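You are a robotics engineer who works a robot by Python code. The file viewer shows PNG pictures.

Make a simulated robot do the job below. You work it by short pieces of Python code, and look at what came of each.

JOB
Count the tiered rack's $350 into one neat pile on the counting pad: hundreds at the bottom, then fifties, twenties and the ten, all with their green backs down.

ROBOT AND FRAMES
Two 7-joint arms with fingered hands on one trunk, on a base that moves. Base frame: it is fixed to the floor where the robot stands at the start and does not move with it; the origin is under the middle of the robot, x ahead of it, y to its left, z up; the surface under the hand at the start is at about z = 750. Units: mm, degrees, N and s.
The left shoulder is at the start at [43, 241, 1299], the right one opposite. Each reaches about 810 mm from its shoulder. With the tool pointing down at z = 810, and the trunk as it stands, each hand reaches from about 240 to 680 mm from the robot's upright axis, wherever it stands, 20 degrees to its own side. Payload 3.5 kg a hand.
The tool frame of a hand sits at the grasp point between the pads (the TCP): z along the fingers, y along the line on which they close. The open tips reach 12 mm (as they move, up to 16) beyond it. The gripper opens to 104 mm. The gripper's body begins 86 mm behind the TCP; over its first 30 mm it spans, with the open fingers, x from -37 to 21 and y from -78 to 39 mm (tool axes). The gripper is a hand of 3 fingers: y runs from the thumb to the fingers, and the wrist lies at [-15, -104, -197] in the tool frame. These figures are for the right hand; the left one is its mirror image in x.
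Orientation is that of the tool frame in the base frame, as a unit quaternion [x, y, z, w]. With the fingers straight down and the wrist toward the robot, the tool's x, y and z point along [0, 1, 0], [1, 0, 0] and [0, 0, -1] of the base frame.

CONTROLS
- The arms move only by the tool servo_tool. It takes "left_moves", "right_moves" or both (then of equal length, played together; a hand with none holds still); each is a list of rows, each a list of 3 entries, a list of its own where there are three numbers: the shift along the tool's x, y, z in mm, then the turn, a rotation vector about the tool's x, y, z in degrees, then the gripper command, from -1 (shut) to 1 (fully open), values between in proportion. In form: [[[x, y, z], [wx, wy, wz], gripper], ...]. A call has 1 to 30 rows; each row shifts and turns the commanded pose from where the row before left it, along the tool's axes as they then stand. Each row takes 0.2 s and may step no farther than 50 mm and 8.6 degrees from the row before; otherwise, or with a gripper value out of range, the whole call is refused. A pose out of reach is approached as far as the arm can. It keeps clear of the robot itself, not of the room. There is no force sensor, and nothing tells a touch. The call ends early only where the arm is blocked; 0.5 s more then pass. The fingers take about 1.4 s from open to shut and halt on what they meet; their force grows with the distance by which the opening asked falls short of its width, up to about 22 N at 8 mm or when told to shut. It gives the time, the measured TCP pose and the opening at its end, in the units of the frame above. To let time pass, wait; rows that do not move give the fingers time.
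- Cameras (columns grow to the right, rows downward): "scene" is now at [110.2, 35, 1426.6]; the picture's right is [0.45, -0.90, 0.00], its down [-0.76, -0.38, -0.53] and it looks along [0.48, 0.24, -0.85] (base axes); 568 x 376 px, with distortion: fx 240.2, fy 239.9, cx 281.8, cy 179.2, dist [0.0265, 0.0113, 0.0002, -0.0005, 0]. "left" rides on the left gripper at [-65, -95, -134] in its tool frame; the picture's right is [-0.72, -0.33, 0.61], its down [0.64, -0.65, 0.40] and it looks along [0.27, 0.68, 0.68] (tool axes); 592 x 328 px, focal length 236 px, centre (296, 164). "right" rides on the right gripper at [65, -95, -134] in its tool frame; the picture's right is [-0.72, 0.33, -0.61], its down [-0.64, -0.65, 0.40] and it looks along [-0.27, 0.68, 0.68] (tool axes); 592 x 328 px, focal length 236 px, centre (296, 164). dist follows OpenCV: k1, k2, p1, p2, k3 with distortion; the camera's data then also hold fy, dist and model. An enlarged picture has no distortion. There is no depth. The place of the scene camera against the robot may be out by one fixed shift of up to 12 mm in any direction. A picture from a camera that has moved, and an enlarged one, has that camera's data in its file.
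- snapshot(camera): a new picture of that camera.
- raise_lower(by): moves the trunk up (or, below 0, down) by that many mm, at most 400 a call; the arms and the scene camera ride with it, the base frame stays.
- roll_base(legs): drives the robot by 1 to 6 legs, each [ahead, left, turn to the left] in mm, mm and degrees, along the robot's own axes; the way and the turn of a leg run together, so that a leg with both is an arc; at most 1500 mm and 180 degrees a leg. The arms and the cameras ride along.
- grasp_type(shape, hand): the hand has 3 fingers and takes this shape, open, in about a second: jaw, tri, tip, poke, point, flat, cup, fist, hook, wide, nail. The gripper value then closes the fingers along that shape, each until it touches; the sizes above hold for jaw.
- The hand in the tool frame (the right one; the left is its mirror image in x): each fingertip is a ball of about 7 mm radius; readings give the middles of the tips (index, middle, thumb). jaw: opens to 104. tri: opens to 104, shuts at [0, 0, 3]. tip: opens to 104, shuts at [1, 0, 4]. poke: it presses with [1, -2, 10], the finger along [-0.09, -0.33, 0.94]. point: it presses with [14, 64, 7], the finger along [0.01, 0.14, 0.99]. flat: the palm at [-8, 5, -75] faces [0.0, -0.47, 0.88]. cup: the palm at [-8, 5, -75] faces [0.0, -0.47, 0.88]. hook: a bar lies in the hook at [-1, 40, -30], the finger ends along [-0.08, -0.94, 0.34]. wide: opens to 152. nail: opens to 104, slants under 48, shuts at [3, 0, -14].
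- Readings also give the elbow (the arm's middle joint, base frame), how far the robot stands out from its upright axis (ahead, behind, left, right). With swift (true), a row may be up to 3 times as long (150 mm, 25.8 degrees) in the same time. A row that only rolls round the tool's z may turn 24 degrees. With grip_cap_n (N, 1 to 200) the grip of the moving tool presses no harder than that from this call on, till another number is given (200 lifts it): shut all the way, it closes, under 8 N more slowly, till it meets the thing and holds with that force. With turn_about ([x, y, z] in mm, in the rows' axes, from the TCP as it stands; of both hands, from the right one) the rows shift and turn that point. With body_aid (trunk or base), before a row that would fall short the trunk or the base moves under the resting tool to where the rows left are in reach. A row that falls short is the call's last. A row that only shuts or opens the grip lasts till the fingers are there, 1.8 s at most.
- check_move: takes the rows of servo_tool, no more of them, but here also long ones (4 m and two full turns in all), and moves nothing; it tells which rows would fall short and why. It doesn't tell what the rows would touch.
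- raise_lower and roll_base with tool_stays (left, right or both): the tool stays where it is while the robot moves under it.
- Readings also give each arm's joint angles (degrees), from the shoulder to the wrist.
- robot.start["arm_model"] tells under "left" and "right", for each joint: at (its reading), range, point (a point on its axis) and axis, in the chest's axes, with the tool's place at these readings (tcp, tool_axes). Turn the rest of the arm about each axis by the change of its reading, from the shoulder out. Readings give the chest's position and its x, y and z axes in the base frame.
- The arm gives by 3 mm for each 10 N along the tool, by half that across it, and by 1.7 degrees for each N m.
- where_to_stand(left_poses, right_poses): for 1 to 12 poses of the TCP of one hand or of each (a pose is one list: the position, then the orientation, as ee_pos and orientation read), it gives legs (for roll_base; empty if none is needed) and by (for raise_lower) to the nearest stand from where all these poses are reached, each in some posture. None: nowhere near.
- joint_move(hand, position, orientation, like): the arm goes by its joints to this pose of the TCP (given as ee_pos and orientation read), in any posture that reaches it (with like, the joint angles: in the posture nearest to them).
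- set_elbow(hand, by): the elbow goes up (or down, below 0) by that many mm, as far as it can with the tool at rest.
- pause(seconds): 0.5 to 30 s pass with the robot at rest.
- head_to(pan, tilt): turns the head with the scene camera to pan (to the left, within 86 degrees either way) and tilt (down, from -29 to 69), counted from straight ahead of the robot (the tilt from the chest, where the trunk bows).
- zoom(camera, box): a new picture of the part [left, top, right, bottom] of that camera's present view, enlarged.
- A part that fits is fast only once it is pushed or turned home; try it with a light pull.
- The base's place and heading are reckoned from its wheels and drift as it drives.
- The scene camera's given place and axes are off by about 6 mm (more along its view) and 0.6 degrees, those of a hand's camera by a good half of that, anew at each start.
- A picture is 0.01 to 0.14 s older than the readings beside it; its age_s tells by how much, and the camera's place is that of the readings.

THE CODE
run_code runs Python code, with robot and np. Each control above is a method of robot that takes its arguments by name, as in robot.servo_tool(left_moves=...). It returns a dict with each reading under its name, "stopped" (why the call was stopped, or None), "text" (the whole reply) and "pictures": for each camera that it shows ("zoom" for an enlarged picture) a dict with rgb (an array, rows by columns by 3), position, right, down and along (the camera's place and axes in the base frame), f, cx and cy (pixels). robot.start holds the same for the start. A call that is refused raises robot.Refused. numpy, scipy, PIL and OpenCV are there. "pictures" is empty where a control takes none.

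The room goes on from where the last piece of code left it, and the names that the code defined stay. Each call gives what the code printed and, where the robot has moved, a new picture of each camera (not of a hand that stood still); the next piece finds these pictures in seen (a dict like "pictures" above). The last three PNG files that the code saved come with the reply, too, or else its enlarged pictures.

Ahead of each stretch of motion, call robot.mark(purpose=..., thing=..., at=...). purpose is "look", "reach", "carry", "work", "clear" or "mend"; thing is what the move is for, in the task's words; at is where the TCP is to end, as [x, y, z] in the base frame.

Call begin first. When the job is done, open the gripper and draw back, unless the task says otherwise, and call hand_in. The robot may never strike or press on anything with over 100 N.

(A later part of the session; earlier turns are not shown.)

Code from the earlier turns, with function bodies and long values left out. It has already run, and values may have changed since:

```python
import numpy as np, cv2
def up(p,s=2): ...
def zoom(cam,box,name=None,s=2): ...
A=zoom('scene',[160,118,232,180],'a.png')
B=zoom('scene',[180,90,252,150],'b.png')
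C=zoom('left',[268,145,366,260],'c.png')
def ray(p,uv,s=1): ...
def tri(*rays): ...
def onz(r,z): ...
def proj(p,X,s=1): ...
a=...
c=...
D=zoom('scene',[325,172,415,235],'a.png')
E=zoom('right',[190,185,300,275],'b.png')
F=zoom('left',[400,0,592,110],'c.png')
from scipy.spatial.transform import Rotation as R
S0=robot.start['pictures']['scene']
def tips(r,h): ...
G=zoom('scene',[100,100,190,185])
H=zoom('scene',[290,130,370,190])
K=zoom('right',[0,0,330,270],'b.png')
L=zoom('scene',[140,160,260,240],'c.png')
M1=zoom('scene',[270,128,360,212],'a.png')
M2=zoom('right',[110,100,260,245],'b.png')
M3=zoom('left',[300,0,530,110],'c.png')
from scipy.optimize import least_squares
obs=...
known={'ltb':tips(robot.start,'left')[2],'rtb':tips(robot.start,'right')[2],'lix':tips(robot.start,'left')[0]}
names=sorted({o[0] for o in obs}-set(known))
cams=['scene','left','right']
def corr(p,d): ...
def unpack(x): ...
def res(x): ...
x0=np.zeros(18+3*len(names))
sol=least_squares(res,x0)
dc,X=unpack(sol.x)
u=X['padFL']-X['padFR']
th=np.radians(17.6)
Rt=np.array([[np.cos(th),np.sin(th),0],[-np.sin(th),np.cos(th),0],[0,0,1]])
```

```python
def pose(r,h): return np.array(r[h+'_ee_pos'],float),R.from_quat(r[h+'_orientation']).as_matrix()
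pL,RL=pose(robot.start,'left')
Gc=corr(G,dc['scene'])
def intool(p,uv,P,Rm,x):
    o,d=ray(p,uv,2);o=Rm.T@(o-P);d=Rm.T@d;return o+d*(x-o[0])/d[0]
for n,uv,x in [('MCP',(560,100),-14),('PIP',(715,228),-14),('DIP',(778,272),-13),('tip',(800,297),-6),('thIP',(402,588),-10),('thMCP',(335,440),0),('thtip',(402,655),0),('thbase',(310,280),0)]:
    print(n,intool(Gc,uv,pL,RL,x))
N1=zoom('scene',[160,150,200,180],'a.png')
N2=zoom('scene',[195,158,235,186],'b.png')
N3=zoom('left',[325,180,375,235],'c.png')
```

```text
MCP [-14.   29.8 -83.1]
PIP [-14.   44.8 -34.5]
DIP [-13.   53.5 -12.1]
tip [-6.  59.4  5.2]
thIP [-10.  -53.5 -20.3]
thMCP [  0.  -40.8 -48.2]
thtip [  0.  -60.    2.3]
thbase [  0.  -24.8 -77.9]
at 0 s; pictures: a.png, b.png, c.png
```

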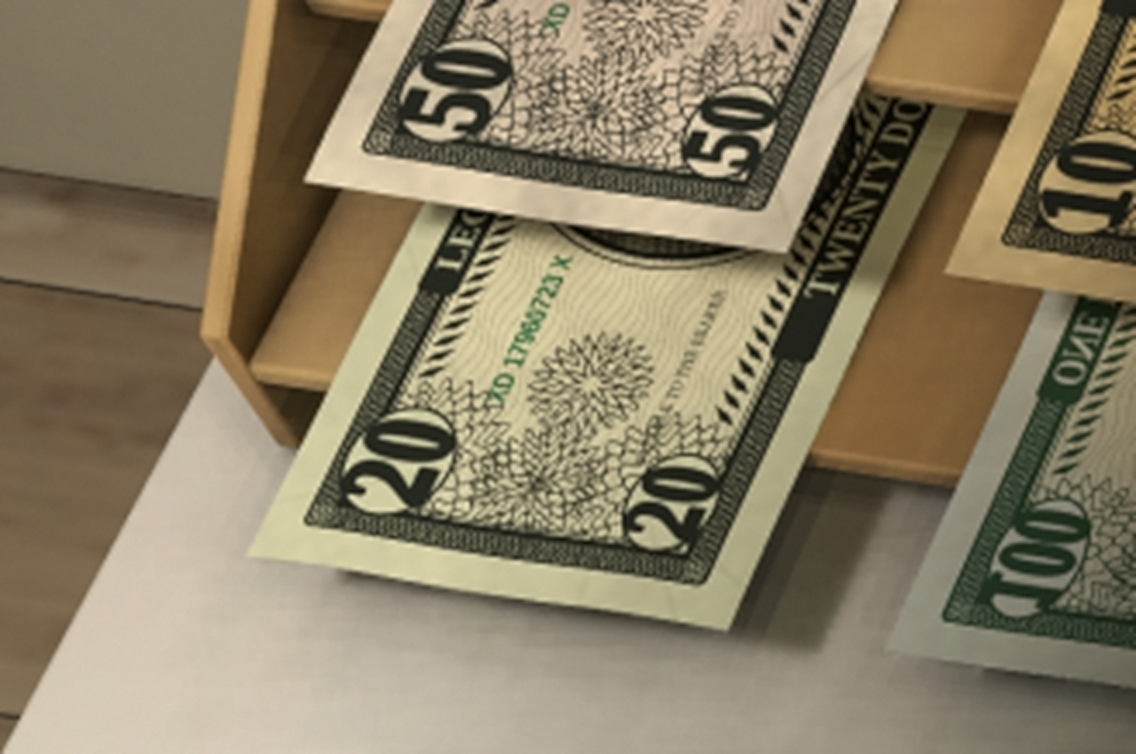

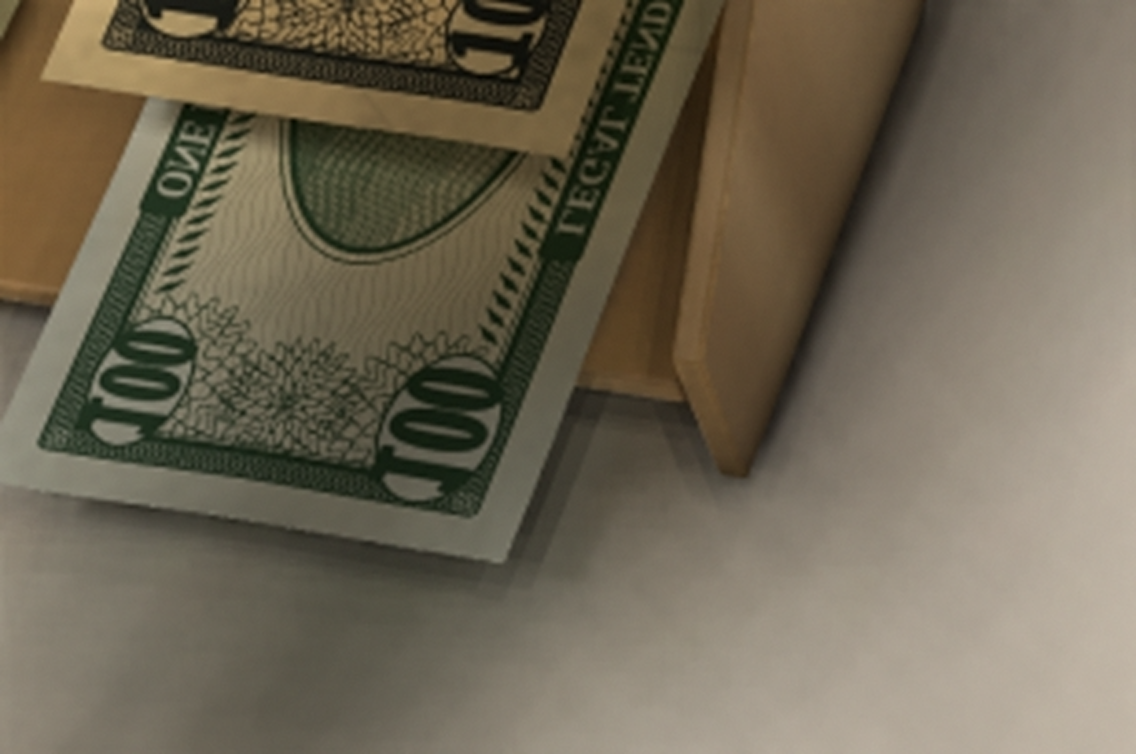

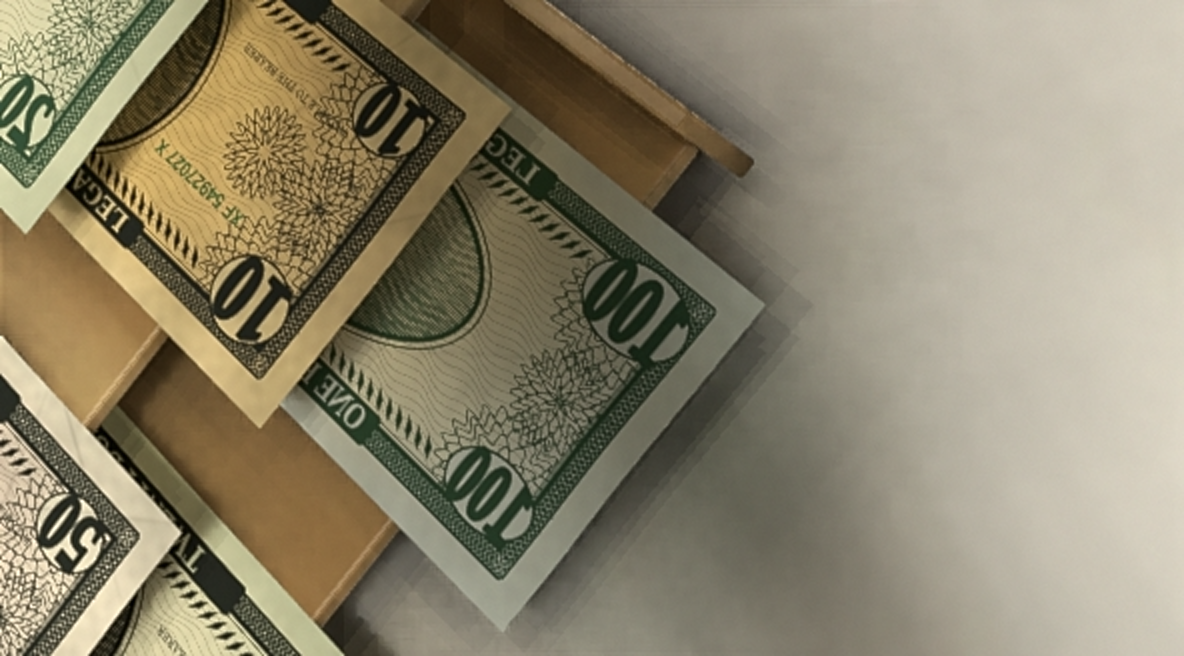

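```python
def cs(p): return corr(p,dc['scene'])
def cl(p): return corr(p,dc['left'])
def onu(r,u,k=0):
    o,d=r;o=Rt@o;d=Rt@d;return o+d*(u-o[k])/d[k]
b0=Rt@onz(ray(cs(N2),(722,475),2),748.8);print('side foot R',b0)
print('side top',onu(ray(cs(N2),(675,360),2),b0[0]))
print('shelf R',onu(ray(cs(N2),(685,392),2),b0[1],1))
b1=Rt@onz(ray(cs(N1),(282,445),2),748.8);print('side foot L',b1)
print('side top',onu(ray(cs(N1),(202,335),2),b1[0]))
print('shelf L',onu(ray(cs(N1),(252,368),2),b1[1]-4,1))
print('shelf/bill R',Rt@tri(ray(cs(N2),(579,382),2),ray(cl(N3),(650,207),2))[0])
print('bill R',Rt@tri(ray(cs(N2),(504,563),2),ray(cl(N3),(765,305),2))[0])
print('side foot',Rt@tri(ray(cs(N2),(722,475),2),ray(cl(N3),(742,177),2))[0])
print('side top',Rt@tri(ray(cs(N2),(675,360),2),ray(cl(N3),(688,113),2))[0])
for uv,z in [((579,382),762)]: print(Rt@onz(ray(cs(N2),uv,2),z))
for uv,z in [((520,430),788),((548,250),816),((642,78),843),((300,32),843),((900,108),843)]: print(Rt@onz(ray(cs(A),uv,2),z))
```

```text
side foot R [526.5 275.  748.8]
side top [526.5 275.2 774.3]
shelf R [525.8 275.  768.5]
side foot L [531.5 458.5 748.8]
side top [531.5 459.  774. ]
shelf L [531.2 454.5 767.9]
shelf/bill R [528.1 290.2 763.7]
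bill R [501.6 291.6 763.2]
side foot [529.7 277.2 743.4]
side top [525.1 274.2 776.4]
[529.3 291.  762. ]
[574.7 378.1 788. ]
[615.8 375.6 816. ]
[657.1 354.9 843. ]
[660.1 454.1 843. ]
[656.6 282.2 843. ]
at 0 s; pictures: none, as the robot has not moved
```

```python
AM=robot.start['arm_model']
def fk(h,q,full=False):
    m=AM[h];Rm=np.eye(3);t=np.zeros(3);pts=[];axs=[]
    for i in range(7):
        ax=np.array(m['axis'][i]);ax=ax/np.linalg.norm(ax);p=np.array(m['point'][i])
        pts.append(Rm@p+t);axs.append(Rm@ax)
        Ri=R.from_rotvec(ax*np.radians(q[i]-m['at'][i])).as_matrix()
        t=Rm@(p-Ri@p)+t;Rm=Rm@Ri
    P=Rm@np.array(m['tcp'])+t;T=Rm@np.array(m['tool_axes']).T
    return (P,T,np.array(pts),np.array(axs)) if full else (P,T)
def ik(h,P,T,q0,it=60,wnull=0.0):
    q=np.array(q0,float);lo,hi=np.array(AM[h]['range']).T
    for k in range(it):
        p,t,pts,axs=fk(h,q,True)
        e=np.r_[P-p,200*R.from_matrix(T@t.T).as_rotvec()]
        if np.linalg.norm(e)<0.3 and (wnull==0 or k>15): break
        Jm=np.r_[np.cross(axs,p-pts).T,200*axs.T]
        e=e*min(1,80/np.linalg.norm(e))
        free=np.ones(7,bool)
        for _ in range(3):
            Jf=Jm*free;Ji=Jf.T@np.linalg.inv(Jf@Jf.T+25*np.eye(6));dq=Ji@e
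            if wnull and k<15:
                g=-((q-(lo+hi)/2)/((hi-lo)/2))**5*wnull*free;dq+=(np.eye(7)-Ji@Jf)@g
            qn=q+np.degrees(dq);bad=((qn<lo+1)|(qn>hi-1))&free
            if not bad.any():break
            free&=~bad
        q=np.clip(q+np.degrees(dq),lo+1,hi-1)
    p,t=fk(h,q);return q,np.linalg.norm(np.r_[P-p,200*R.from_matrix(T@t.T).as_rotvec()])
def ori(yaw,pitch,roll=0):
    # table axes; yaw of z from +u to the left, pitch down, roll 0 = thumb on top
    T0=np.array([[0,-1,0],[0,0,-1],[1,0,0]],float).T
    return R.from_euler('z',yaw,degrees=True).as_matrix()@R.from_euler('y',pitch,degrees=True).as_matrix()@T0@R.from_euler('z',roll,degrees=True).as_matrix()
keys={'L100':([598,412,820],ori(0,15)),'L20':([514,413,768],ori(0,20)),'L20out':([370,413,810],ori(0,10)),'R50':([638,321,847],ori(0,15)),
'R100f':([513,325,768],ori(0,25,180)),'R100fout':([370,325,800],ori(0,20,180)),'R20f':([597,323,820],ori(0,25,180)),'pad':([491,-272,777],ori(90,14))}
def tobase(P,T): return list(map(float,Rt.T@np.array(P,float)))+list(map(float,R.from_matrix(Rt.T@T).as_quat()))
r=robot.where_to_stand(right_poses=[tobase(*v) for v in keys.values()]);print(r['text'])
r=robot.where_to_stand(right_poses=[tobase(*keys[k]) for k in ['L100','L20','L20out','R50','pad']]);print(r['text'])
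r=robot.where_to_stand(left_poses=[tobase(*keys[k]) for k in keys if k!='pad'],right_poses=[tobase(*keys['pad'])]);print(r['text'])
```

```text
legs: [[0.0, 75.0, 0.0], [0.0, 0.0, 60.0]]
by: -300.0
legs: [[0.0, 75.0, 0.0], [0.0, 0.0, 60.0]]
by: -300.0
legs: [[75.0, 0.0, 0.0]]
by: -200.0
at 0 s; pictures: scene
```

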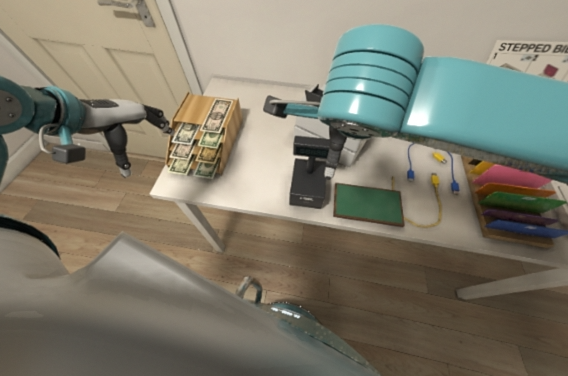

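```python
np.set_printoptions(precision=2,suppress=True,linewidth=160)
for h in ('right','left'):
    P,T,pts,axs=fk(h,np.zeros(7),True);print(h,P);print(T);print(np.c_[pts,axs])
print(onz(ray(cs(S0),(290,303)),250),onz(ray(cs(S0),(290,303)),150))
O=zoom('scene',[200,230,400,376],'a.png')
O2=zoom('scene',[380,100,568,260],'b.png')
```

```text
right [ -15.53 -225.48 -800.46]
[[ 0.   0.8 -0.6]
 [ 1.  -0.   0. ]
 [ 0.  -0.6 -0.8]]
[[  20.   -173.5     0.      0.     -1.      0.  ]
 [  20.   -240.5     0.     -1.      0.      0.  ]
 [  19.99 -240.54  -90.53   -0.     -0.     -1.  ]
 [  48.67 -240.55 -301.58    0.     -1.      0.  ]
 [  19.89 -240.56 -390.72   -0.      0.     -1.  ]
 [  19.8  -240.54 -580.02   -0.     -1.     -0.  ]
 [  19.79 -240.55 -635.12   -0.      0.     -1.  ]]
left [ -15.22  225.36 -800.37]
[[ 0.   0.8 -0.6]
 [ 1.  -0.   0. ]
 [ 0.  -0.6 -0.8]]
[[  20.    173.5     0.      0.     -1.      0.  ]
 [  20.    240.5     0.      1.      0.     -0.  ]
 [  19.97  240.55  -90.5     0.      0.      1.  ]
 [  48.74  240.48 -301.65   -0.     -1.      0.  ]
 [  20.06  240.48 -390.76    0.     -0.      1.  ]
 [  20.08  240.46 -580.     -0.     -1.      0.  ]
 [  20.11  240.49 -635.03   -0.     -0.      1.  ]]
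[225.33  61.88 250.  ] [234.53  63.39 150.  ]
at 0 s; pictures: a.png, b.png
```

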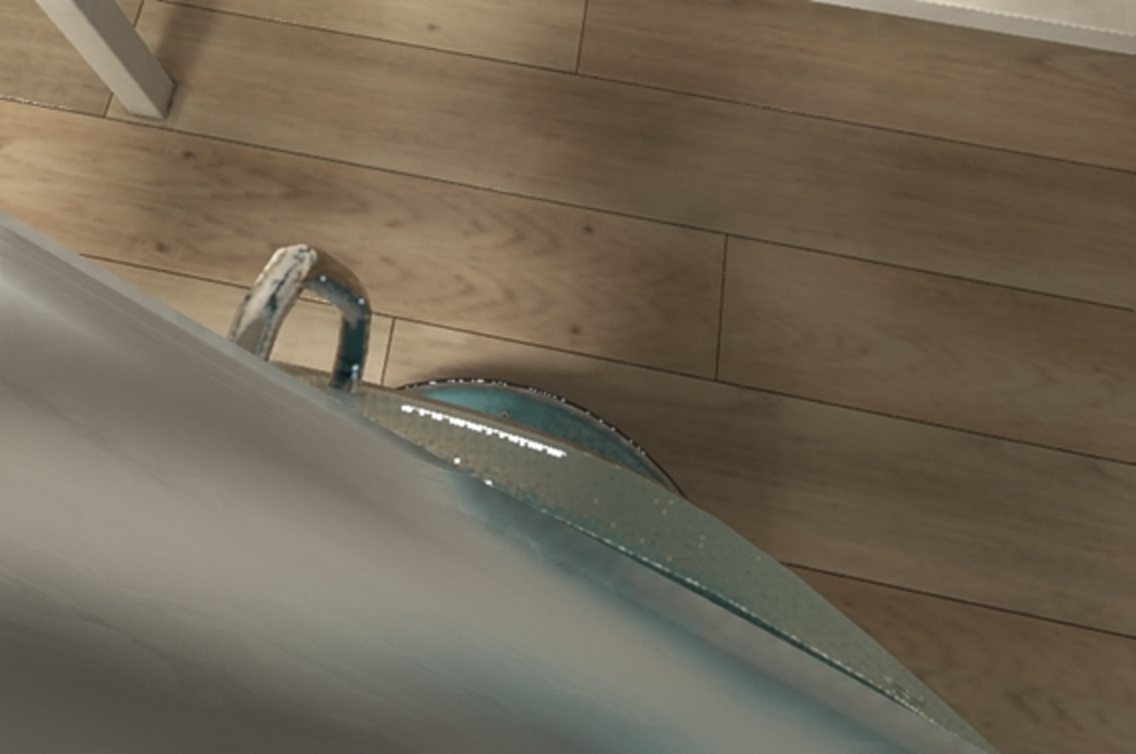

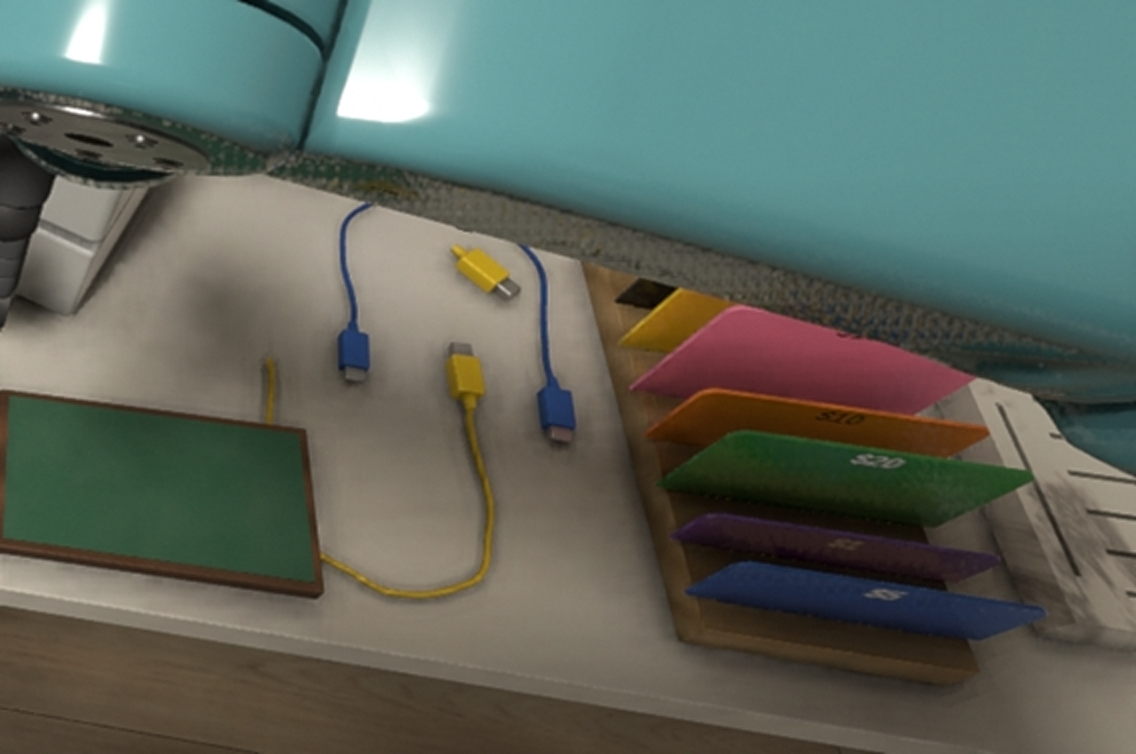

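```python
for uv in [(682,640),(585,262),(975,680)]: print(Rt@onz(ray(cs(O2),uv,2),752))
print(onu(ray(cs(O2),(735,562),2),480),onu(ray(cs(O2),(740,432),2),530), Rt@onz(ray(cs(O2),(690,595),2),760),Rt@onz(ray(cs(O2),(660,485),2),760))
print('plugs',[Rt@onz(ray(cs(O2),uv,2),753) for uv in [(465,378),(555,410),(354,350),(488,540)]])
T00={h:fk(h,np.zeros(7))[1] for h in AM}
for h in T00:
    U,_,Vt=np.linalg.svd(T00[h]);T00[h]=U@Vt
WT={'right':np.array([-15.05,-104.3,-197.3]),'left':np.array([15.1,-104.3,-197.3])}
SH={'right':np.array([20,-240.5,0]),'left':np.array([20,240.5,0])}
def Ry(a):
    c,s=np.cos(a),np.sin(a);return np.array([[c,0,s],[0,1,0],[-s,0,c]])
E0=np.array([28.7,0,-301.6]);F0=np.array([-28.7,0,-278.4])
psis=np.radians(np.arange(-180,180,4.))
def aik(h,P,T):
    # chest frame; returns all swivel solutions q (n,7), elbow (n,3)
    sg=-1 if h=='right' else 1
    W=P+T@WT[h]-SH[h];d=np.linalg.norm(W);a_,b_=np.linalg.norm(E0),np.linalg.norm(F0)
    cc=(d*d-a_*a_-b_*b_)/(2*a_*b_)
    if abs(cc)>1: return np.zeros((0,7)),np.zeros((0,3))
    q4=np.arccos(cc)+np.arctan2(28.7,301.6)+np.arctan2(28.7,278.4)
    w0=E0+Ry(-q4)@F0;w0/=np.linalg.norm(w0);n=W/d
    B0=np.c_[w0,[0,1,0],np.cross(w0,[0,1,0])]
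    e1=np.cross(n,[0,0,1.]);e1/=np.linalg.norm(e1);e2=np.cross(n,e1)
    ys=np.cos(psis)[:,None]*e1+np.sin(psis)[:,None]*e2
    B1=np.stack([np.tile(n,(len(psis),1)),ys,np.cross(n,ys)],2)
    Rs=B1@B0.T
    e=R.from_matrix(Rs).as_euler('YXZ',degrees=True)
    Rw=np.transpose(Rs@Ry(-q4),(0,2,1))@T@T00[h].T
    w=R.from_matrix(Rw).as_euler('ZYZ',degrees=True)
    wrap=lambda x:(x+180)%360-180
    out=[];el=[]
    for ee in (e,np.c_[wrap(e[:,0]+180),wrap(180-e[:,1]),wrap(e[:,2]+180)]):
        for ww in (w,np.c_[wrap(w[:,0]+180),-w[:,1],wrap(w[:,2]+180)]):
            out.append(np.c_[-ee[:,0],sg*ee[:,1],sg*ee[:,2],np.full(len(e),np.degrees(q4)),sg*ww[:,0],-ww[:,1],sg*ww[:,2]]);el.append(Rs@E0+SH[h])
    return np.concatenate(out),np.concatenate(el)
LO,HI=np.array(AM['right']['range']).T
def margin(q): return np.minimum(q-LO,HI-q)
import warnings;warnings.filterwarnings('ignore')
def chestpose(bu,bv,hd,dz):
    Rz_=R.from_euler('z',hd,degrees=True).as_matrix()
    return np.array([bu,bv,0])+Rz_@np.array([22,0,1301+dz]),Rz_@np.array(robot.start['chest axes']).T
def best(h,P,T,ch,ret=False):
    c0,Rc=ch;q,el=aik(h,Rc.T@(np.array(P)-c0),Rc.T@T)
    if len(q)==0: return (-99,None,None)
    m=margin(q);m[:,3]=np.minimum(q[:,3]-20,144-q[:,3]);m=m.min(1);ew=el@Rc.T+c0
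    m=np.where((ew[:,2]<850)&(ew[:,0]>360),-50,m)
    i=m.argmax();return m[i],q[i],ew[i]
q,_=aik('right',np.array(AM['right']['tcp']),np.array(AM['right']['tool_axes']).T);print(q[np.abs(q-AM['right']['at']).sum(1).argmin()])
resu=[]
for bu in (0,60,120):
  for bv in (50,120,190,260):
    for hd in (0,15,30,45):
      for dz in (-200,-300,-380):
        ch=chestpose(bu,bv,hd,dz);ms=[best('right',*v,ch)[0] for v in keys.values()]
        resu.append((min(ms),bu,bv,hd,dz,np.round(ms)))
resu.sort(key=lambda x:-x[0])
for x in resu[:15]: print(x)
```

```text
[ 436.57 -512.9   752.  ]
[ 727.9  -522.97  752.  ]
[ 436.71 -676.62  752.  ]
[ 480.   -537.51  778.16] [ 530.   -510.42  842.37] [ 463.26 -519.38  760.  ] [ 538.87 -521.55  760.  ]
plugs [array([ 609.57, -416.98,  753.  ]), array([ 592.1 , -472.42,  753.  ]), array([ 622.05, -344.55,  753.  ]), array([ 486.43, -409.5 ,  753.  ])]
[  83.      1.38  -82.57  107.26 -135.64  106.6   -84.37]
(np.float64(18.50398202144106), 0, 190, 45, -300, array([30., 29., 21., 30., 31., 24., 30., 19.]))
(np.float64(16.392151574848565), 0, 120, 45, -380, array([31., 30., 16., 29., 29., 17., 33., 21.]))
(np.float64(15.72936887450879), 0, 120, 45, -300, array([32., 31., 16., 31., 29., 19., 34., 27.]))
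(np.float64(15.290588243347173), 60, 190, 45, -380, array([27., 29., 16., 25., 16., 19., 15., 18.]))
(np.float64(15.280932388327972), 0, 120, 45, -200, array([36., 32., 15., 35., 28., 17., 35., 31.]))
(np.float64(13.619582368290168), 0, 190, 45, -380, array([29., 29., 22., 26., 19., 16., 22., 14.]))
(np.float64(13.360757896287948), 60, 190, 45, -300, array([27., 27., 13., 27., 28., 20., 24., 19.]))
(np.float64(12.59339979854249), 0, 190, 30, -380, array([28., 27., 13., 34., 29., 21., 34., 21.]))
(np.float64(12.016956404962087), 60, 190, 45, -200, array([30., 28., 12., 28., 28., 18., 35., 19.]))
(np.float64(11.413177997196982), 0, 190, 30, -300, array([29., 27., 11., 35., 31., 23., 36., 28.]))
(np.float64(11.16097758783006), 0, 190, 30, -200, array([28., 26., 11., 38., 30., 23., 35., 14.]))
(np.float64(9.772015782758245), 60, 120, 45, -380, array([29., 28., 10., 28., 24., 13., 25., 21.]))
(np.float64(8.703595317601033), 60, 120, 45, -300, array([29., 28.,  9., 29., 25., 14., 30., 28.]))
(np.float64(8.191804066100588), 60, 120, 45, -200, array([32., 28.,  8., 30., 24., 12., 30., 34.]))
(np.float64(7.995952559359434), 0, 50, 45, -300, array([17., 20.,  8., 34., 23., 13., 30., 27.]))
at 0 s; pictures: none, as the robot has not moved
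```

```python
def fam(h,P,T,ch,mm=5):
    c0,Rc=ch;q,el=aik(h,Rc.T@(np.array(P)-c0),Rc.T@T)
    if len(q)==0: print('  none');return
    m=margin(q);m[:,3]=99;m=m.min(1);ew=el@Rc.T+c0;n=len(psis)
    for k in range(4):
        idx=np.where(m[k*n:(k+1)*n]>mm)[0]+k*n
        if len(idx)==0: continue
        i=idx[m[idx].argmax()];lo=idx[ew[idx,2].argmin()];hi=idx[ew[idx,2].argmax()]
        print('  fam',k,'n',len(idx),'best',q[i].round(),ew[i].round(),'| low',q[lo].round(),ew[lo].round(),'| hi z',ew[hi,2].round())
np.set_printoptions(precision=1,suppress=True,linewidth=220)
for st in [(-20,170,42,-260),(-20,190,25,-260)]:
    ch=chestpose(*st);print(st,'shoulder',ch[0]+ch[1]@SH['right'])
    for k,v in keys.items():
        print(k);fam('right',*v,ch)
    print('mid');fam('right',[430,100,960],ori(45,10),ch)
```

```text
(-20, 170, 42, -260) shoulder [ 172.1   19.3 1039.7]
L100
  fam 0 n 38 best [  98.   20. -110.   77.   60.  -81.  -74.] [ 441.  158. 1050.] | low [  48.  -11.  -10.   77.  -32.  -98. -135.] [297. 218. 847.] | hi z 1122.0
  fam 1 n 27 best [  98.   20. -110.   77. -120.   81.  106.] [ 441.  158. 1050.] | low [ 48. -11. -10.  77. 148.  98.  45.] [297. 218. 847.] | hi z 1122.0
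L20
  fam 0 n 35 best [  97.   15. -115.   86.   64.  -81.  -60.] [ 429.  179. 1043.] | low [  37.  -14.  -18.   86.  -32. -104. -128.] [253. 202. 812.] | hi z 1119.0
  fam 1 n 27 best [  97.   15. -115.   86. -116.   81.  120.] [ 429.  179. 1043.] | low [ 37. -14. -18.  86. 148. 104.  52.] [253. 202. 812.] | hi z 1119.0
L20out
  fam 0 n 14 best [ 104.   -3. -118.   99.   71.  -96.  -34.] [ 364.  250. 1080.] | low [  90.    2. -104.   99.   57. -110.  -41.] [ 384.  234. 1015.] | hi z 1159.0
  fam 1 n 14 best [ 104.   -3. -118.   99. -109.   96.  146.] [ 364.  250. 1080.] | low [  90.    2. -104.   99. -123.  110.  139.] [ 384.  234. 1015.] | hi z 1159.0
R50
  fam 0 n 39 best [ 104.   38. -113.   93.   59.  -80.  -76.] [ 469.   67. 1076.] | low [  44.   -3.   -3.   93.  -27. -104. -148.] [321. 176. 828.] | hi z 1144.0
  fam 1 n 27 best [ 104.   38. -113.   93. -121.   80.  104.] [ 469.   67. 1076.] | low [ 44.  -3.  -3.  93. 153. 104.  32.] [321. 176. 828.] | hi z 1144.0
R100f
  fam 0 n 20 best [ 12.  11. -39.  99. -88. -81.  84.] [245.  34. 746.] | low [  5.   1. -27.  99. -98. -68.  84.] [191.  49. 739.] | hi z 800.0
  fam 1 n 20 best [ 12.  11. -39.  99.  92.  81. -96.] [245.  34. 746.] | low [  5.   1. -27.  99.  82.  68. -96.] [191.  49. 739.] | hi z 800.0
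R100fout
  fam 0 n 14 best [   2.    2.  -53.  105. -107.  -91.   77.] [172.  33. 737.] | low [   2.    2.  -53.  105. -107.  -91.   77.] [172.  33. 737.] | hi z 761.0
  fam 1 n 14 best [   2.    2.  -53.  105.   73.   91. -103.] [172.  33. 737.] | low [   2.    2.  -53.  105.   73.   91. -103.] [172.  33. 737.] | hi z 761.0
R20f
  fam 0 n 26 best [ 21.  16. -32.  99. -76. -74.  78.] [299.  42. 766.] | low [ 13.  -3. -12.  99. -92. -53.  76.] [215.  86. 747.] | hi z 884.0
  fam 1 n 26 best [  21.   16.  -32.   99.  104.   74. -102.] [299.  42. 766.] | low [  13.   -3.  -12.   99.   88.   53. -104.] [215.  86. 747.] | hi z 884.0
pad
  fam 0 n 15 best [ 150.   84.   89.   43. -127.  -98.   17.] [ 376. -205. 1043.] | low [ -51.   56.   76.   43.   98. -109.   59.] [ 266. -255.  951.] | hi z 1046.0
  fam 1 n 11 best [ -56.   57.   73.   43.  -75.  106. -121.] [ 264. -258.  961.] | low [ -51.   56.   76.   43.  -82.  109. -121.] [ 266. -255.  951.] | hi z 1046.0
  fam 2 n 28 best [  15.   98. -121.   43. -142.  -94.   21.] [ 361. -217. 1053.] | low [ 129.  124. -104.   43.   98. -109.   59.] [ 266. -255.  951.] | hi z 1058.0
  fam 3 n 40 best [  96.  116. -124.   43.  -36.   93. -131.] [ 278. -264. 1019.] | low [ 129.  124. -104.   43.  -82.  109. -121.] [ 266. -255.  951.] | hi z 1058.0
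mid
  fam 0 n 9 best [ -43.   57.   88.  164.   89.  -88. -141.] [ 278. -248.  944.] | low [ -10.   53.   66.  164.   90. -108. -141.] [ 324. -189.  881.] | hi z 1314.0
  fam 1 n 9 best [-43.  57.  88. 164. -91.  88.  39.] [ 278. -248.  944.] | low [-10.  53.  66. 164. -90. 108.  39.] [ 324. -189.  881.] | hi z 1314.0
  fam 2 n 18 best [ 130.  123.  -88.  164.   89.  -84. -141.] [ 269. -256.  959.] | low [ 164.  126. -110.  164.   90. -104. -141.] [ 315. -203.  892.] | hi z 1164.0
  fam 3 n 18 best [130. 123. -88. 164. -91.  84.  39.] [ 269. -256.  959.] | low [ 164.  126. -110.  164.  -90.  104.   39.] [ 315. -203.  892.] | hi z 1164.0
(-20, 190, 25, -260) shoulder [ 119.7  -10.2 1039.7]
L100
  fam 0 n 33 best [ 86.  -3. -90.  54.  45. -82. -93.] [369. 156. 997.] | low [  60.  -17.  -32.   54.  -14.  -90. -123.] [304. 189. 905.] | hi z 1091.0
  fam 1 n 23 best [  86.   -3.  -90.   54. -135.   82.   87.] [369. 156. 997.] | low [  74.   -6.  -66.   54. -159.   89.   76.] [353. 160. 949.] | hi z 1091.0
L20
  fam 0 n 33 best [ 79.  -2. -90.  68.  44. -89. -82.] [366. 150. 965.] | low [  49.  -17.  -40.   68.  -13.  -99. -117.] [272. 176. 855.] | hi z 1096.0
  fam 1 n 23 best [  79.   -2.  -90.   68. -136.   89.   98.] [366. 150. 965.] | low [  67.   -5.  -71.   68. -157.   97.   86.] [343. 150. 912.] | hi z 1096.0
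L20out
  fam 0 n 8 best [  90.  -13. -104.   89.   52. -104.  -52.] [ 338.  197. 1012.] | low [  84.  -12.  -99.   89.   46. -109.  -56.] [339. 192. 987.] | hi z 1071.0
  fam 1 n 8 best [  90.  -13. -104.   89. -128.  104.  128.] [ 338.  197. 1012.] | low [  84.  -12.  -99.   89. -134.  109.  124.] [339. 192. 987.] | hi z 1071.0
R50
  fam 0 n 38 best [  97.   15. -104.   74.   58.  -76.  -88.] [ 412.   68. 1052.] | low [  52.  -15.  -12.   74.  -27.  -94. -145.] [295. 166. 867.] | hi z 1139.0
  fam 1 n 26 best [  97.   15. -104.   74. -122.   76.   92.] [ 412.   68. 1052.] | low [ 52. -15. -12.  74. 153.  94.  35.] [295. 166. 867.] | hi z 1139.0
R100f
  fam 0 n 24 best [ 29.   8. -62.  87. -76. -85.  89.] [254.  33. 771.] | low [ 13.  -6. -37.  87. -99. -62.  88.] [162.  61. 748.] | hi z 849.0
  fam 1 n 24 best [ 29.   8. -62.  87. 104.  85. -91.] [254.  33. 771.] | low [ 13.  -6. -37.  87.  81.  62. -92.] [162.  61. 748.] | hi z 849.0
R100fout
  fam 0 n 18 best [ 13.   1. -68.  99. -98. -91.  78.] [165.  32. 743.] | low [   5.   -2.  -60.   99. -106.  -82.   80.] [123.  33. 740.] | hi z 769.0
  fam 1 n 18 best [  13.    1.  -68.   99.   82.   91. -102.] [165.  32. 743.] | low [   5.   -2.  -60.   99.   74.   82. -100.] [123.  33. 740.] | hi z 769.0
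R20f
  fam 0 n 38 best [ 40.  12. -58.  84. -65. -79.  87.] [306.  36. 805.] | low [ 21. -10. -24.  84. -95. -49.  81.] [197.  95. 767.] | hi z 1022.0
  fam 1 n 29 best [ 40.  12. -58.  84. 115.  79. -93.] [306.  36. 805.] | low [ 21. -10. -24.  84.  85.  49. -99.] [197.  95. 767.] | hi z 939.0
pad
  fam 0 n 29 best [-15.  86.  -9.  37. 143. -93.  53.] [ 264. -275. 1008.] | low [  -0.   70.   30.   37.   91. -109.   62.] [ 258. -264.  949.] | hi z 1034.0
  fam 1 n 29 best [  63.   89.  -98.   37.  -26.   91. -130.] [ 271. -272. 1019.] | low [  -0.   70.   30.   37.  -89.  109. -118.] [ 258. -264.  949.] | hi z 1034.0
  fam 3 n 10 best [ -53.   96.   -1.   37.   -7.   89. -136.] [ 286. -264. 1034.] | low [ -59.   93.   16.   37.  -18.   90. -132.] [ 276. -269. 1026.] | hi z 1043.0
mid
  fam 0 n 11 best [ -11.   81.   38.  155.   78.  -75. -137.] [ 260. -277. 1007.] | low [  25.   50.   16.  155.   74. -110. -146.] [ 306. -182.  874.] | hi z 1024.0
  fam 1 n 11 best [ -11.   81.   38.  155. -102.   75.   43.] [ 260. -277. 1007.] | low [  25.   50.   16.  155. -106.  110.   34.] [ 306. -182.  874.] | hi z 1024.0
  fam 2 n 15 best [  39.  106.  -22.  155.   78.  -52. -132.] [ 225. -284. 1115.] | low [ 147.   96. -122.  155.   78.  -71. -136.] [ 254. -281. 1024.] | hi z 1260.0
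  fam 3 n 15 best [  74.   97.  -52.  155. -102.   63.   45.] [ 242. -286. 1060.] | low [ 147.   96. -122.  155. -102.   71.   44.] [ 254. -281. 1024.] | hi z 1260.0
at 0 s; pictures: none, as the robot has not moved
```

```python
def lerp_path(W,n=4):
    out=[]
    for a_,b_ in zip(W[:-1],W[1:]):
        for t in np.arange(n)/n: out.append(np.array(a_)*(1-t)+np.array(b_)*t)
    out.append(np.array(W[-1],float));return np.array(out)
tail=[[450,230,890,90,10,0],[450,-50,900,90,10,0],[480,-250,880,90,10,0],[491,-272,777,90,14,0],[491,-310,790,90,20,0]]
paths={'L20':[[514,413,768,0,20,0],[410,413,810,0,10,0],[400,350,860,35,10,0]]+tail,
'R50':[[638,321,847,0,15,0],[520,321,890,0,10,0],[470,280,900,40,10,0]]+tail[:1],
'R100':[[513,325,768,0,25,180],[410,325,800,0,20,180],[420,290,880,30,15,100],[440,260,900,60,10,40]]+tail[:1],
'R100b':[[513,325,768,0,25,180],[410,325,800,0,20,180],[420,290,880,30,15,260],[440,260,900,60,10,320],[450,230,890,90,10,360]]}
def bott(h,W,ch,ret=False):
    c0,Rc=ch;prev=None;hist=[]
    for w in lerp_path(W,3):
        q,el=aik(h,Rc.T@(w[:3]-c0),Rc.T@ori(*w[3:]))
        if len(q)==0: return -99
        ew=el@Rc.T+c0;m=margin(q);m[:,3]=np.minimum(q[:,3]-15,144-q[:,3]);m[:,1]=np.minimum(m[:,1],90-q[:,1]);m=m.min(1)
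        ok=(q[:,5]>0)&(m>-10)&~((ew[:,2]<850)&(ew[:,0]>340));q=q[ok];m=m[ok];ew=ew[ok]
        if len(q)==0: return -50
        if prev is None: val=m;bp=None
        else:
            dd=np.abs(q[:,None]-prev[0][None]).max(2);sc=np.where(dd<45,prev[1][None]-dd*0.001,-60);bp=sc.argmax(1);val=np.minimum(m,sc.max(1))+m*0.001
        prev=(q,val);hist.append((q,ew,bp,w))
    if ret:
        i=val.argmax();o=[]
        for q,ew,bp,w in hist[::-1]:
            o.append(np.r_[w,q[i],ew[i]]);i=bp[i] if bp is not None else 0
        return np.array(o[::-1])
    return val.max()
resu=[]
for bu in (-60,0,60):
  for bv in (80,140,200,260):
    for hd in (10,25,40):
      for dz in (-130,-200,-270):
        ch=chestpose(bu,bv,hd,dz);ms=[bott('right',W,ch) for W in paths.values()]
        resu.append((round(min(ms[0],ms[1],max(ms[2:]))),bu,bv,hd,dz,np.round(ms)))
resu.sort(key=lambda x:-x[0])
for x in resu[:15]: print(x)
print(bott('right',paths['L20'],chestpose(*resu[0][1:5]),True).round())
print(bott('right',paths['R100'],chestpose(*resu[0][1:5]),True).round())
```

```text
(-5, 60, 200, 10, -200, array([ -3.,   8.,  -5., -60.]))
(-5, 60, 200, 10, -270, array([ -4.,   6.,  -5., -60.]))
(-7, -60, 140, 25, -270, array([  4.,  22., -60.,  -7.]))
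(-9, -60, 80, 40, -200, array([ -0.,  17., -60.,  -9.]))
(-9, -60, 80, 40, -270, array([  8.,  15., -60.,  -9.]))
(-50, 0, 140, 40, -270, array([ -4.,  -3., -60., -50.]))
(-50, 0, 200, 40, -270, array([-50, -50, -50, -50]))
(-50, 0, 260, 40, -200, array([-50., -50., -60., -50.]))
(-50, 0, 260, 40, -270, array([-50, -50, -50, -50]))
(-50, 60, 80, 25, -270, array([-50.,  10.,  -8., -60.]))
(-50, 60, 140, 10, -270, array([-50.,   8.,   4., -60.]))
(-50, 60, 140, 40, -200, array([-10., -10., -60., -50.]))
(-50, 60, 140, 40, -270, array([-50, -50, -50, -50]))
(-50, 60, 200, 25, -200, array([ -5.,  -6., -60., -50.]))
(-50, 60, 200, 25, -270, array([ -8.,  -8., -50., -50.]))
[[ 514.  413.  768.    0.   20.    0.   64.  -23.  -89.   58. -153.   88.   93.  347.  151.  966.]
 [ 479.  413.  782.    0.   17.    0.   60.  -23.  -89.   67. -160.   95.   97.  338.  149.  952.]
 [ 445.  413.  796.    0.   13.    0.   59.  -24.  -92.   73. -163.  102.  101.  331.  154.  948.]
 [ 410.  413.  810.    0.   10.    0.   58.  -26.  -95.   77. -165.  108.  105.  320.  162.  945.]
 [ 407.  392.  827.   12.   10.    0.   67.  -17. -100.   96. -156.  106.  107.  368.  127.  971.]
 [ 403.  371.  843.   23.   10.    0.   78.  -10. -104.  111. -149.  100.  108.  406.   95. 1014.]
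 [ 400.  350.  860.   35.   10.    0.   76.    1. -101.  124. -153.   97.   96.  422.   43. 1005.]
 [ 417.  310.  870.   53.   10.    0.   61.   23.  -84.  135. -155.   84.   60.  399.  -76.  945.]
 [ 433.  270.  880.   72.   10.    0.   43.   35.  -57.  136. -134.   75.   18.  345. -150.  909.]
 [ 450.  230.  890.   90.   10.    0.   27.   25.  -23.  127. -114.   94.  -24.  298. -119.  855.]
 [ 450.  137.  893.   90.   10.    0.   18.   39.   -9.  129. -100.   92.  -32.  262. -196.  876.]
 [ 450.   43.  897.   90.   10.    0.    4.   53.    8.  126.  -85.   88.  -46.  215. -264.  921.]
 [ 450.  -50.  900.   90.   10.    0.  -16.   63.   27.  116.  -72.   87.  -64.  173. -304.  975.]
 [ 460. -117.  893.   90.   10.    0.  -22.   67.   33.  103.  -67.   90.  -77.  168. -313.  995.]
 [ 470. -183.  887.   90.   10.    0.  -23.   71.   32.   87.  -64.   95.  -90.  178. -318. 1014.]
 [ 480. -250.  880.   90.   10.    0.   -9.   76.   17.   66.  -63.  100. -104.  207. -318. 1032.]
 [ 484. -257.  846.   90.   11.    0.    0.   74.    7.   61.  -66.   99. -108.  217. -312. 1018.]
 [ 487. -265.  811.   90.   13.    0.    9.   71.   -3.   55.  -70.   98. -113.  229. -304. 1005.]
 [ 491. -272.  777.   90.   14.    0.   18.   68.  -12.   47.  -73.   96. -118.  246. -294.  993.]
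 [ 491. -285.  781.   90.   16.    0.   20.   69.  -14.   45.  -74.   97. -119.  249. -295.  999.]
 [ 491. -297.  786.   90.   18.    0.   22.   70.  -15.   44.  -76.   97. -120.  252. -296. 1005.]
 [ 491. -310.  790.   90.   20.    0.   25.   71.  -18.   42.  -77.   97. -121.  255. -297. 1011.]]
[[ 513.  325.  768.    0.   25.  180.   34.   -4.  -90.   72.  110.   95.  -78.  285.   43.  842.]
 [ 479.  325.  779.    0.   23.  180.   27.   -4.  -85.   76.   99.   93.  -83.  251.   37.  825.]
 [ 444.  325.  789.    0.   22.  180.   21.   -4.  -84.   79.   92.   93.  -86.  225.   35.  815.]
 [ 410.  325.  800.    0.   20.  180.   18.   -4.  -86.   82.   87.   96.  -89.  207.   34.  811.]
 [ 413.  313.  827.   10.   18.  153.   30.   15.  -95.  108.   99.   80. -114.  278.  -54.  830.]
 [ 417.  302.  853.   20.   17.  127.   62.   24. -118.  126.  122.   77. -127.  392.  -88.  937.]
 [ 420.  290.  880.   30.   15.  100.   84.   33. -125.  136.  137.   56. -143.  424. -126. 1039.]
 [ 427.  280.  887.   40.   13.   80.  101.   36. -132.  136.  142.   36. -152.  425. -140. 1113.]
 [ 433.  270.  893.   50.   12.   60.  114.   35. -137.  134.  144.   20. -164.  417. -139. 1169.]
 [ 440.  260.  900.   60.   10.   40.  126.   28. -146.  132.  131.   14. -163.  405. -113. 1227.]
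 [ 443.  250.  897.   70.   10.   27.  128.   29. -147.  130.  117.    5. -167.  400. -121. 1232.]
 [ 447.  240.  893.   80.   10.   13.  130.   28. -151.  128.   81.    5. -147.  396. -115. 1244.]
 [ 450.  230.  890.   90.   10.    0.  130.   29. -152.  127.   61.    4. -147.  395. -123. 1240.]]
at 0 s; pictures: none, as the robot has not moved
```

```python
def bott(h,W,ch,ret=False,sign=None,n=3):
    c0,Rc=ch;prev=None;hist=[]
    for w in lerp_path(W,n):
        q,el=aik(h,Rc.T@(w[:3]-c0),Rc.T@ori(*w[3:]))
        if len(q)==0: return -99
        ew=el@Rc.T+c0;m=margin(q);m[:,3]=np.minimum(q[:,3]-15,144-q[:,3]);m[:,1]=np.minimum(m[:,1],90-q[:,1]);m=m.min(1)
        ok=(m>-10)&~((ew[:,2]<850)&(ew[:,0]>340))
        if sign: ok&=q[:,5]*sign>0
        q=q[ok];m=m[ok];ew=ew[ok]
        if len(q)==0: return -50
        if prev is None: val=m;bp=None
        else:
            dd=np.abs(q[:,None]-prev[0][None]).max(2);sc=np.where(dd<45,prev[1][None]-dd*0.001,-60);bp=sc.argmax(1);val=np.minimum(m,sc.max(1))+m*0.001
        prev=(q,val);hist.append((q,ew,bp,w))
    if ret:
        i=val.argmax();o=[]
        for q,ew,bp,w in hist[::-1]:
            o.append(np.r_[w,q[i],ew[i]]);i=bp[i] if bp is not None else 0
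        return np.array(o[::-1])
    return val.max()
HO=[430,110,930,-90,0,0]
pl={'L20':('left',-1,[[514,413,768,0,20,0],[410,413,810,0,12,0],[420,300,880,-45,10,0],HO]),
'R50':('left',-1,[[638,321,847,0,15,0],[500,321,890,0,10,0],HO]),
'flipA':('left',-1,[[513,325,768,0,20,0],[410,325,810,0,12,0],[420,220,880,-45,10,-90],[430,110,930,-90,0,-180]]),
'flipB':('left',-1,[[513,325,768,0,20,0],[410,325,810,0,12,0],[420,220,880,-45,10,90],[430,110,930,-90,0,180]]),
'Lplace':('left',-1,[HO,[440,-100,930,-90,30,0],[491,-143,790,-90,58,0]]),
'Rplace':('right',1,[[430,-30,930,90,0,0],[470,-250,880,90,10,0],[491,-272,777,90,14,0],[491,-310,790,90,20,0]])}
resu=[]
for bu in (-40,0,40,80):
  for bv in (-80,-20,40):
    for hd in (-17.6,-8,0,10):
      for dz in (-130,-200,-270):
        ch=chestpose(bu,bv,hd,dz);ms=[bott(h,W,ch,sign=s) for h,s,W in pl.values()]
        resu.append((round(min(ms[0],ms[1],max(ms[2:4]),ms[4]+5,ms[5])),bu,bv,hd,dz,np.round(ms)))
resu.sort(key=lambda x:-x[0])
for x in resu[:12]: print(x)
for x in resu:
    if x[3]==-17.6 and x[0]>0: print('  ',x)
```

```text
(12, 0, -80, -8, -130, array([ 29.,  20., -60.,  12.,  13.,  41.]))
(11, 0, -80, 0, -130, array([ 29.,  20., -60.,  11.,  17.,  41.]))
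(11, 40, -80, 0, -130, array([ 27.,  18., -60.,  11.,  12.,  32.]))
(11, 40, -80, 10, -130, array([ 29.,  18., -60.,  11.,   6.,  22.]))
(11, 80, -80, 10, -130, array([ 27.,  18., -60.,  11.,  11.,  14.]))
(9, -40, -80, -8, -130, array([ 30.,  22., -60.,   9.,  18.,  15.]))
(9, -40, -80, 0, -270, array([12.,  9., 11.,  3., 14., 38.]))
(8, 0, -20, -8, -130, array([20., 14., -6.,  8., 12., 32.]))
(8, 40, -80, -8, -130, array([ 25.,  14., -60.,   8.,   8.,  40.]))
(7, -40, -80, -8, -270, array([14., 14.,  7., -2., 20., 44.]))
(7, -40, -80, 0, -200, array([22., 15.,  1.,  7., 13., 41.]))
(7, -40, -20, -8, -200, array([17., 12.,  7.,  2., 14., 25.]))
   (3, -40, -80, -17.6, -270, array([19., 15.,  3., -6.,  9., 20.]))
   (3, 0, -80, -17.6, -130, array([ 28.,  16., -60.,   3.,   9.,  14.]))
   (2, 40, -80, -17.6, -130, array([ 22.,  10., -60.,   2.,   4.,  39.]))
   (1, 40, -20, -17.6, -130, array([ 13.,   3., -60.,   1.,   3.,  31.]))
at 0 s; pictures: none, as the robot has not moved
```

```python
ch=chestpose(10,-80,-3,-150)
for k in ['L20','R50','flipB','Lplace','Rplace']:
    h,s,W=pl[k];print(k);print(bott(h,W,ch,True,s,n=2).round())
for st in [(10,-80,-3,-150),(0,-120,0,-150),(0,-120,0,-100),(20,-120,5,-180),(0,-150,5,-150)]:
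    ch=chestpose(*st);print(st,np.round([bott(h,W,ch,sign=s) for h,s,W in pl.values()]))
```

```text
L20
[[514. 413. 768.   0.  20.   0.  18.   8.  44.  93.  17. -84. 140. 163. 214. 869.]
 [462. 413. 789.   0.  16.   0.   7.   8.  46. 106.  27. -86. 142. 106. 217. 856.]
 [410. 413. 810.   0.  12.   0.  -3.   7.  51. 116.  37. -85. 143.  50. 217. 853.]
 [415. 356. 845. -22.  11.   0. -18.  27.  41. 117.  63. -79. 144.  -2. 317. 900.]
 [420. 300. 880. -45.  10.   0. -14.  37.  36. 114.  78. -86. 132.  28. 354. 922.]
 [425. 205. 905. -68.   5.   0.  -7.  49.  18. 113.  93. -80. 125.  68. 393. 959.]
 [430. 110. 930. -90.   0.   0.  18.  50.  -8. 105. 102. -85. 117. 154. 382. 967.]]
R50
[[638. 321. 847.   0.  15.   0.  37.   0.  34.  87.   1. -82. 149. 250. 165. 910.]
 [569. 321. 868.   0.  12.   0.  26.  -1.  34. 107.   7. -90. 149. 201. 160. 879.]
 [500. 321. 890.   0.  10.   0.  12.   4.  33. 124.  19. -95. 157. 135. 189. 857.]
 [465. 216. 910. -45.   5.   0.   5.  20.  29. 121.  62. -97. 139. 100. 274. 872.]
 [430. 110. 930. -90.   0.   0.  19.  53. -12. 105. 105. -82. 116. 154. 391. 978.]]
flipB
[[ 513.  325.  768.    0.   20.    0.   85.   72. -124.  105.   30.  -33. -104.  190.  432. 1116.]
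 [ 462.  325.  789.    0.   16.    0.   88.   82. -129.  118.   14.  -36.  -95.  140.  450. 1125.]
 [ 410.  325.  810.    0.   12.    0.   90.   93. -135.  129.    1.  -38.  -91.   81.  460. 1129.]
 [ 415.  272.  845.  -22.   11.   45.   84.   86. -136.  135.  -23.  -61. -123.  115.  455. 1123.]
 [ 420.  220.  880.  -45.   10.   90.   63.   84. -122.  126.  -67.  -63. -141.  121.  452. 1107.]
 [ 425.  165.  905.  -68.    5.  135.   67.   70. -126.   99. -110.  -78. -138.  184.  427. 1078.]
 [ 430.  110.  930.  -90.    0.  180.   59.   49. -102.   64. -145. -101. -137.  251.  359. 1021.]]
Lplace
[[ 430.  110.  930.  -90.    0.    0.   37.   70.  -43.  105.  121.  -63.  108.  164.  429. 1058.]
 [ 435.    5.  930.  -90.   15.    0.   79.   59.  -85.  115.  103.  -55.  141.  252.  392. 1106.]
 [ 440. -100.  930.  -90.   30.    0.  121.   23. -130.  108.  119.  -35.  157.  333.  241. 1263.]
 [ 466. -122.  860.  -90.   44.    0.  114.    6. -133.   91.  120.  -43.  159.  354.  153. 1237.]
 [ 491. -143.  790.  -90.   58.    0.   99.   -8. -131.   66.  114.  -60.  157.  357.   79. 1160.]]
Rplace
[[ 430.  -30.  930.   90.    0.    0.   49.   25.  -54.  104.  -99.   65.  -36.  246. -438.  961.]
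 [ 450. -140.  905.   90.    5.    0.   46.   36.  -47.  101.  -90.   71.  -49.  216. -494.  973.]
 [ 470. -250.  880.   90.   10.    0.   51.   48.  -52.   91.  -79.   73.  -65.  200. -541. 1014.]
 [ 480. -261.  828.   90.   12.    0.   52.   46.  -59.   82.  -78.   69.  -73.  207. -532. 1009.]
 [ 491. -272.  777.   90.   14.    0.   53.   43.  -65.   72.  -77.   66.  -81.  218. -517. 1002.]
 [ 491. -291.  784.   90.   17.    0.   54.   45.  -64.   73.  -79.   68.  -79.  215. -525. 1009.]
 [ 491. -310.  790.   90.   20.    0.   54.   46.  -63.   74.  -82.   70.  -78.  212. -532. 1016.]]
(10, -80, -3, -150) [ 27.  18. -60.  10.  13.  41.]
(0, -120, 0, -150) [ 31.  21. -60.   9.  17.  42.]
(0, -120, 0, -100) [ 35.  25. -99.  -4.  21.  46.]
(20, -120, 5, -180) [ 26.  16. -60.  11.  17.  30.]
(0, -150, 5, -150) [ 33.  22. -50.   0.  22.  38.]
at 0 s; pictures: none, as the robot has not moved
```

```python
def B_(P): return [float(x) for x in Rt.T@np.array(P,float)]
robot.mark(purpose='reach',thing='the face-up hundred in the tiered rack',at=B_([598,412,820]))
r=robot.roll_base(legs=[[23,-88,17.3]]);print(r['stopped'],r['robot x, y, heading'])
r=robot.raise_lower(by=-150);print(r['stopped'])
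r=robot.head_to(pan=15,tilt=48);print(r['text'])
```

```text
None [37.3, -82.4, 17.4]
None
time: 5.2
left_ee_pos: [178.6, 400.4, 869.5]
left_orientation: [0.589, 0.806, -0.042, -0.028]
left_finger_gap: 103.6
left_shape: jaw
left_fingertips: [[-6.2, 58.6, 3.0], [11.0, 58.5, 4.0], [0.8, -58.9, 2.1]]
left_joint angles: [-31.3, 35.8, 51.7, 143.8, 59.5, -85.9, 5.7]
left_elbow: [-147.4, 317.6, 961.9]
right_ee_pos: [399.3, 105.7, 944.5]
right_orientation: [0.591, 0.806, 0.001, 0.0]
right_finger_gap: 103.5
right_shape: jaw
right_fingertips: [[5.3, 57.9, 2.8], [-11.1, 58.8, 4.2], [0.5, -59.1, 2.7]]
right_joint angles: [105.2, -0.2, -95.1, 113.8, -121.3, 98.3, -66.8]
right_elbow: [467.4, -168.2, 1173.5]
trunk travel left (down, up): [-245.0, 509.0]
robot x, y, heading: [37.5, -82.7, 17.4]
stands out: [480.0, 240.0, 510.0, 293.0]
chest position: [97.1, -62.5, 1152.2]
chest axes: [[0.9385, 0.2974, -0.1757], [-0.3021, 0.9533, 0.0], [0.1675, 0.0531, 0.9844]]
head pan, tilt: [15.1, 47.9]
at 5 s; pictures: scene, right, left
```

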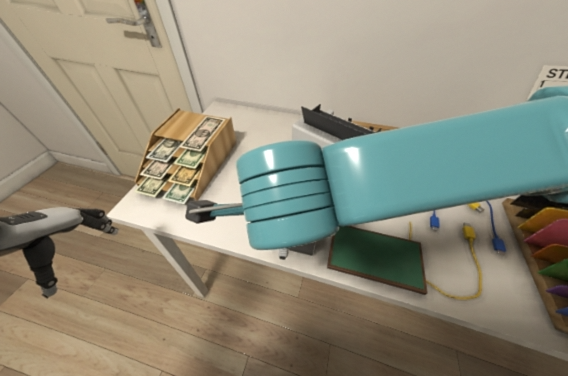

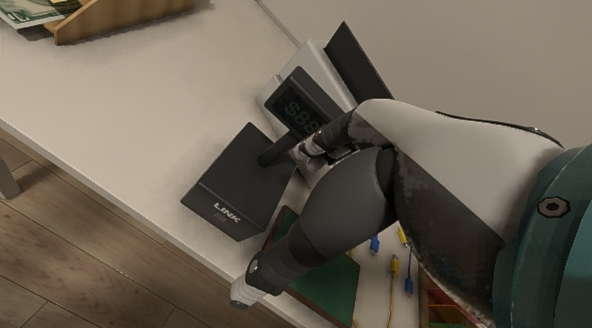

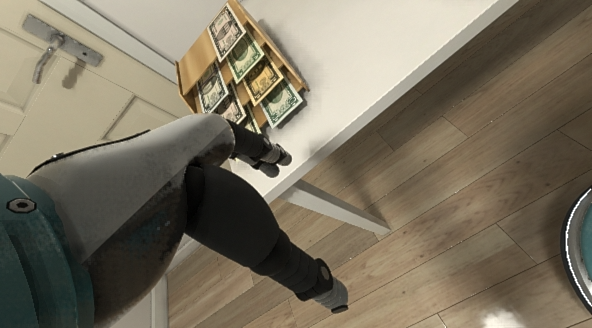

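```python
r1=r
A1=zoom('scene',[130,128,226,208],'a.png')
C1=zoom('left',[190,20,330,135],'b.png')
D1=zoom('scene',[320,215,440,300],'c.png')
```

```text
at 5 s; pictures: a.png, b.png, c.png
```

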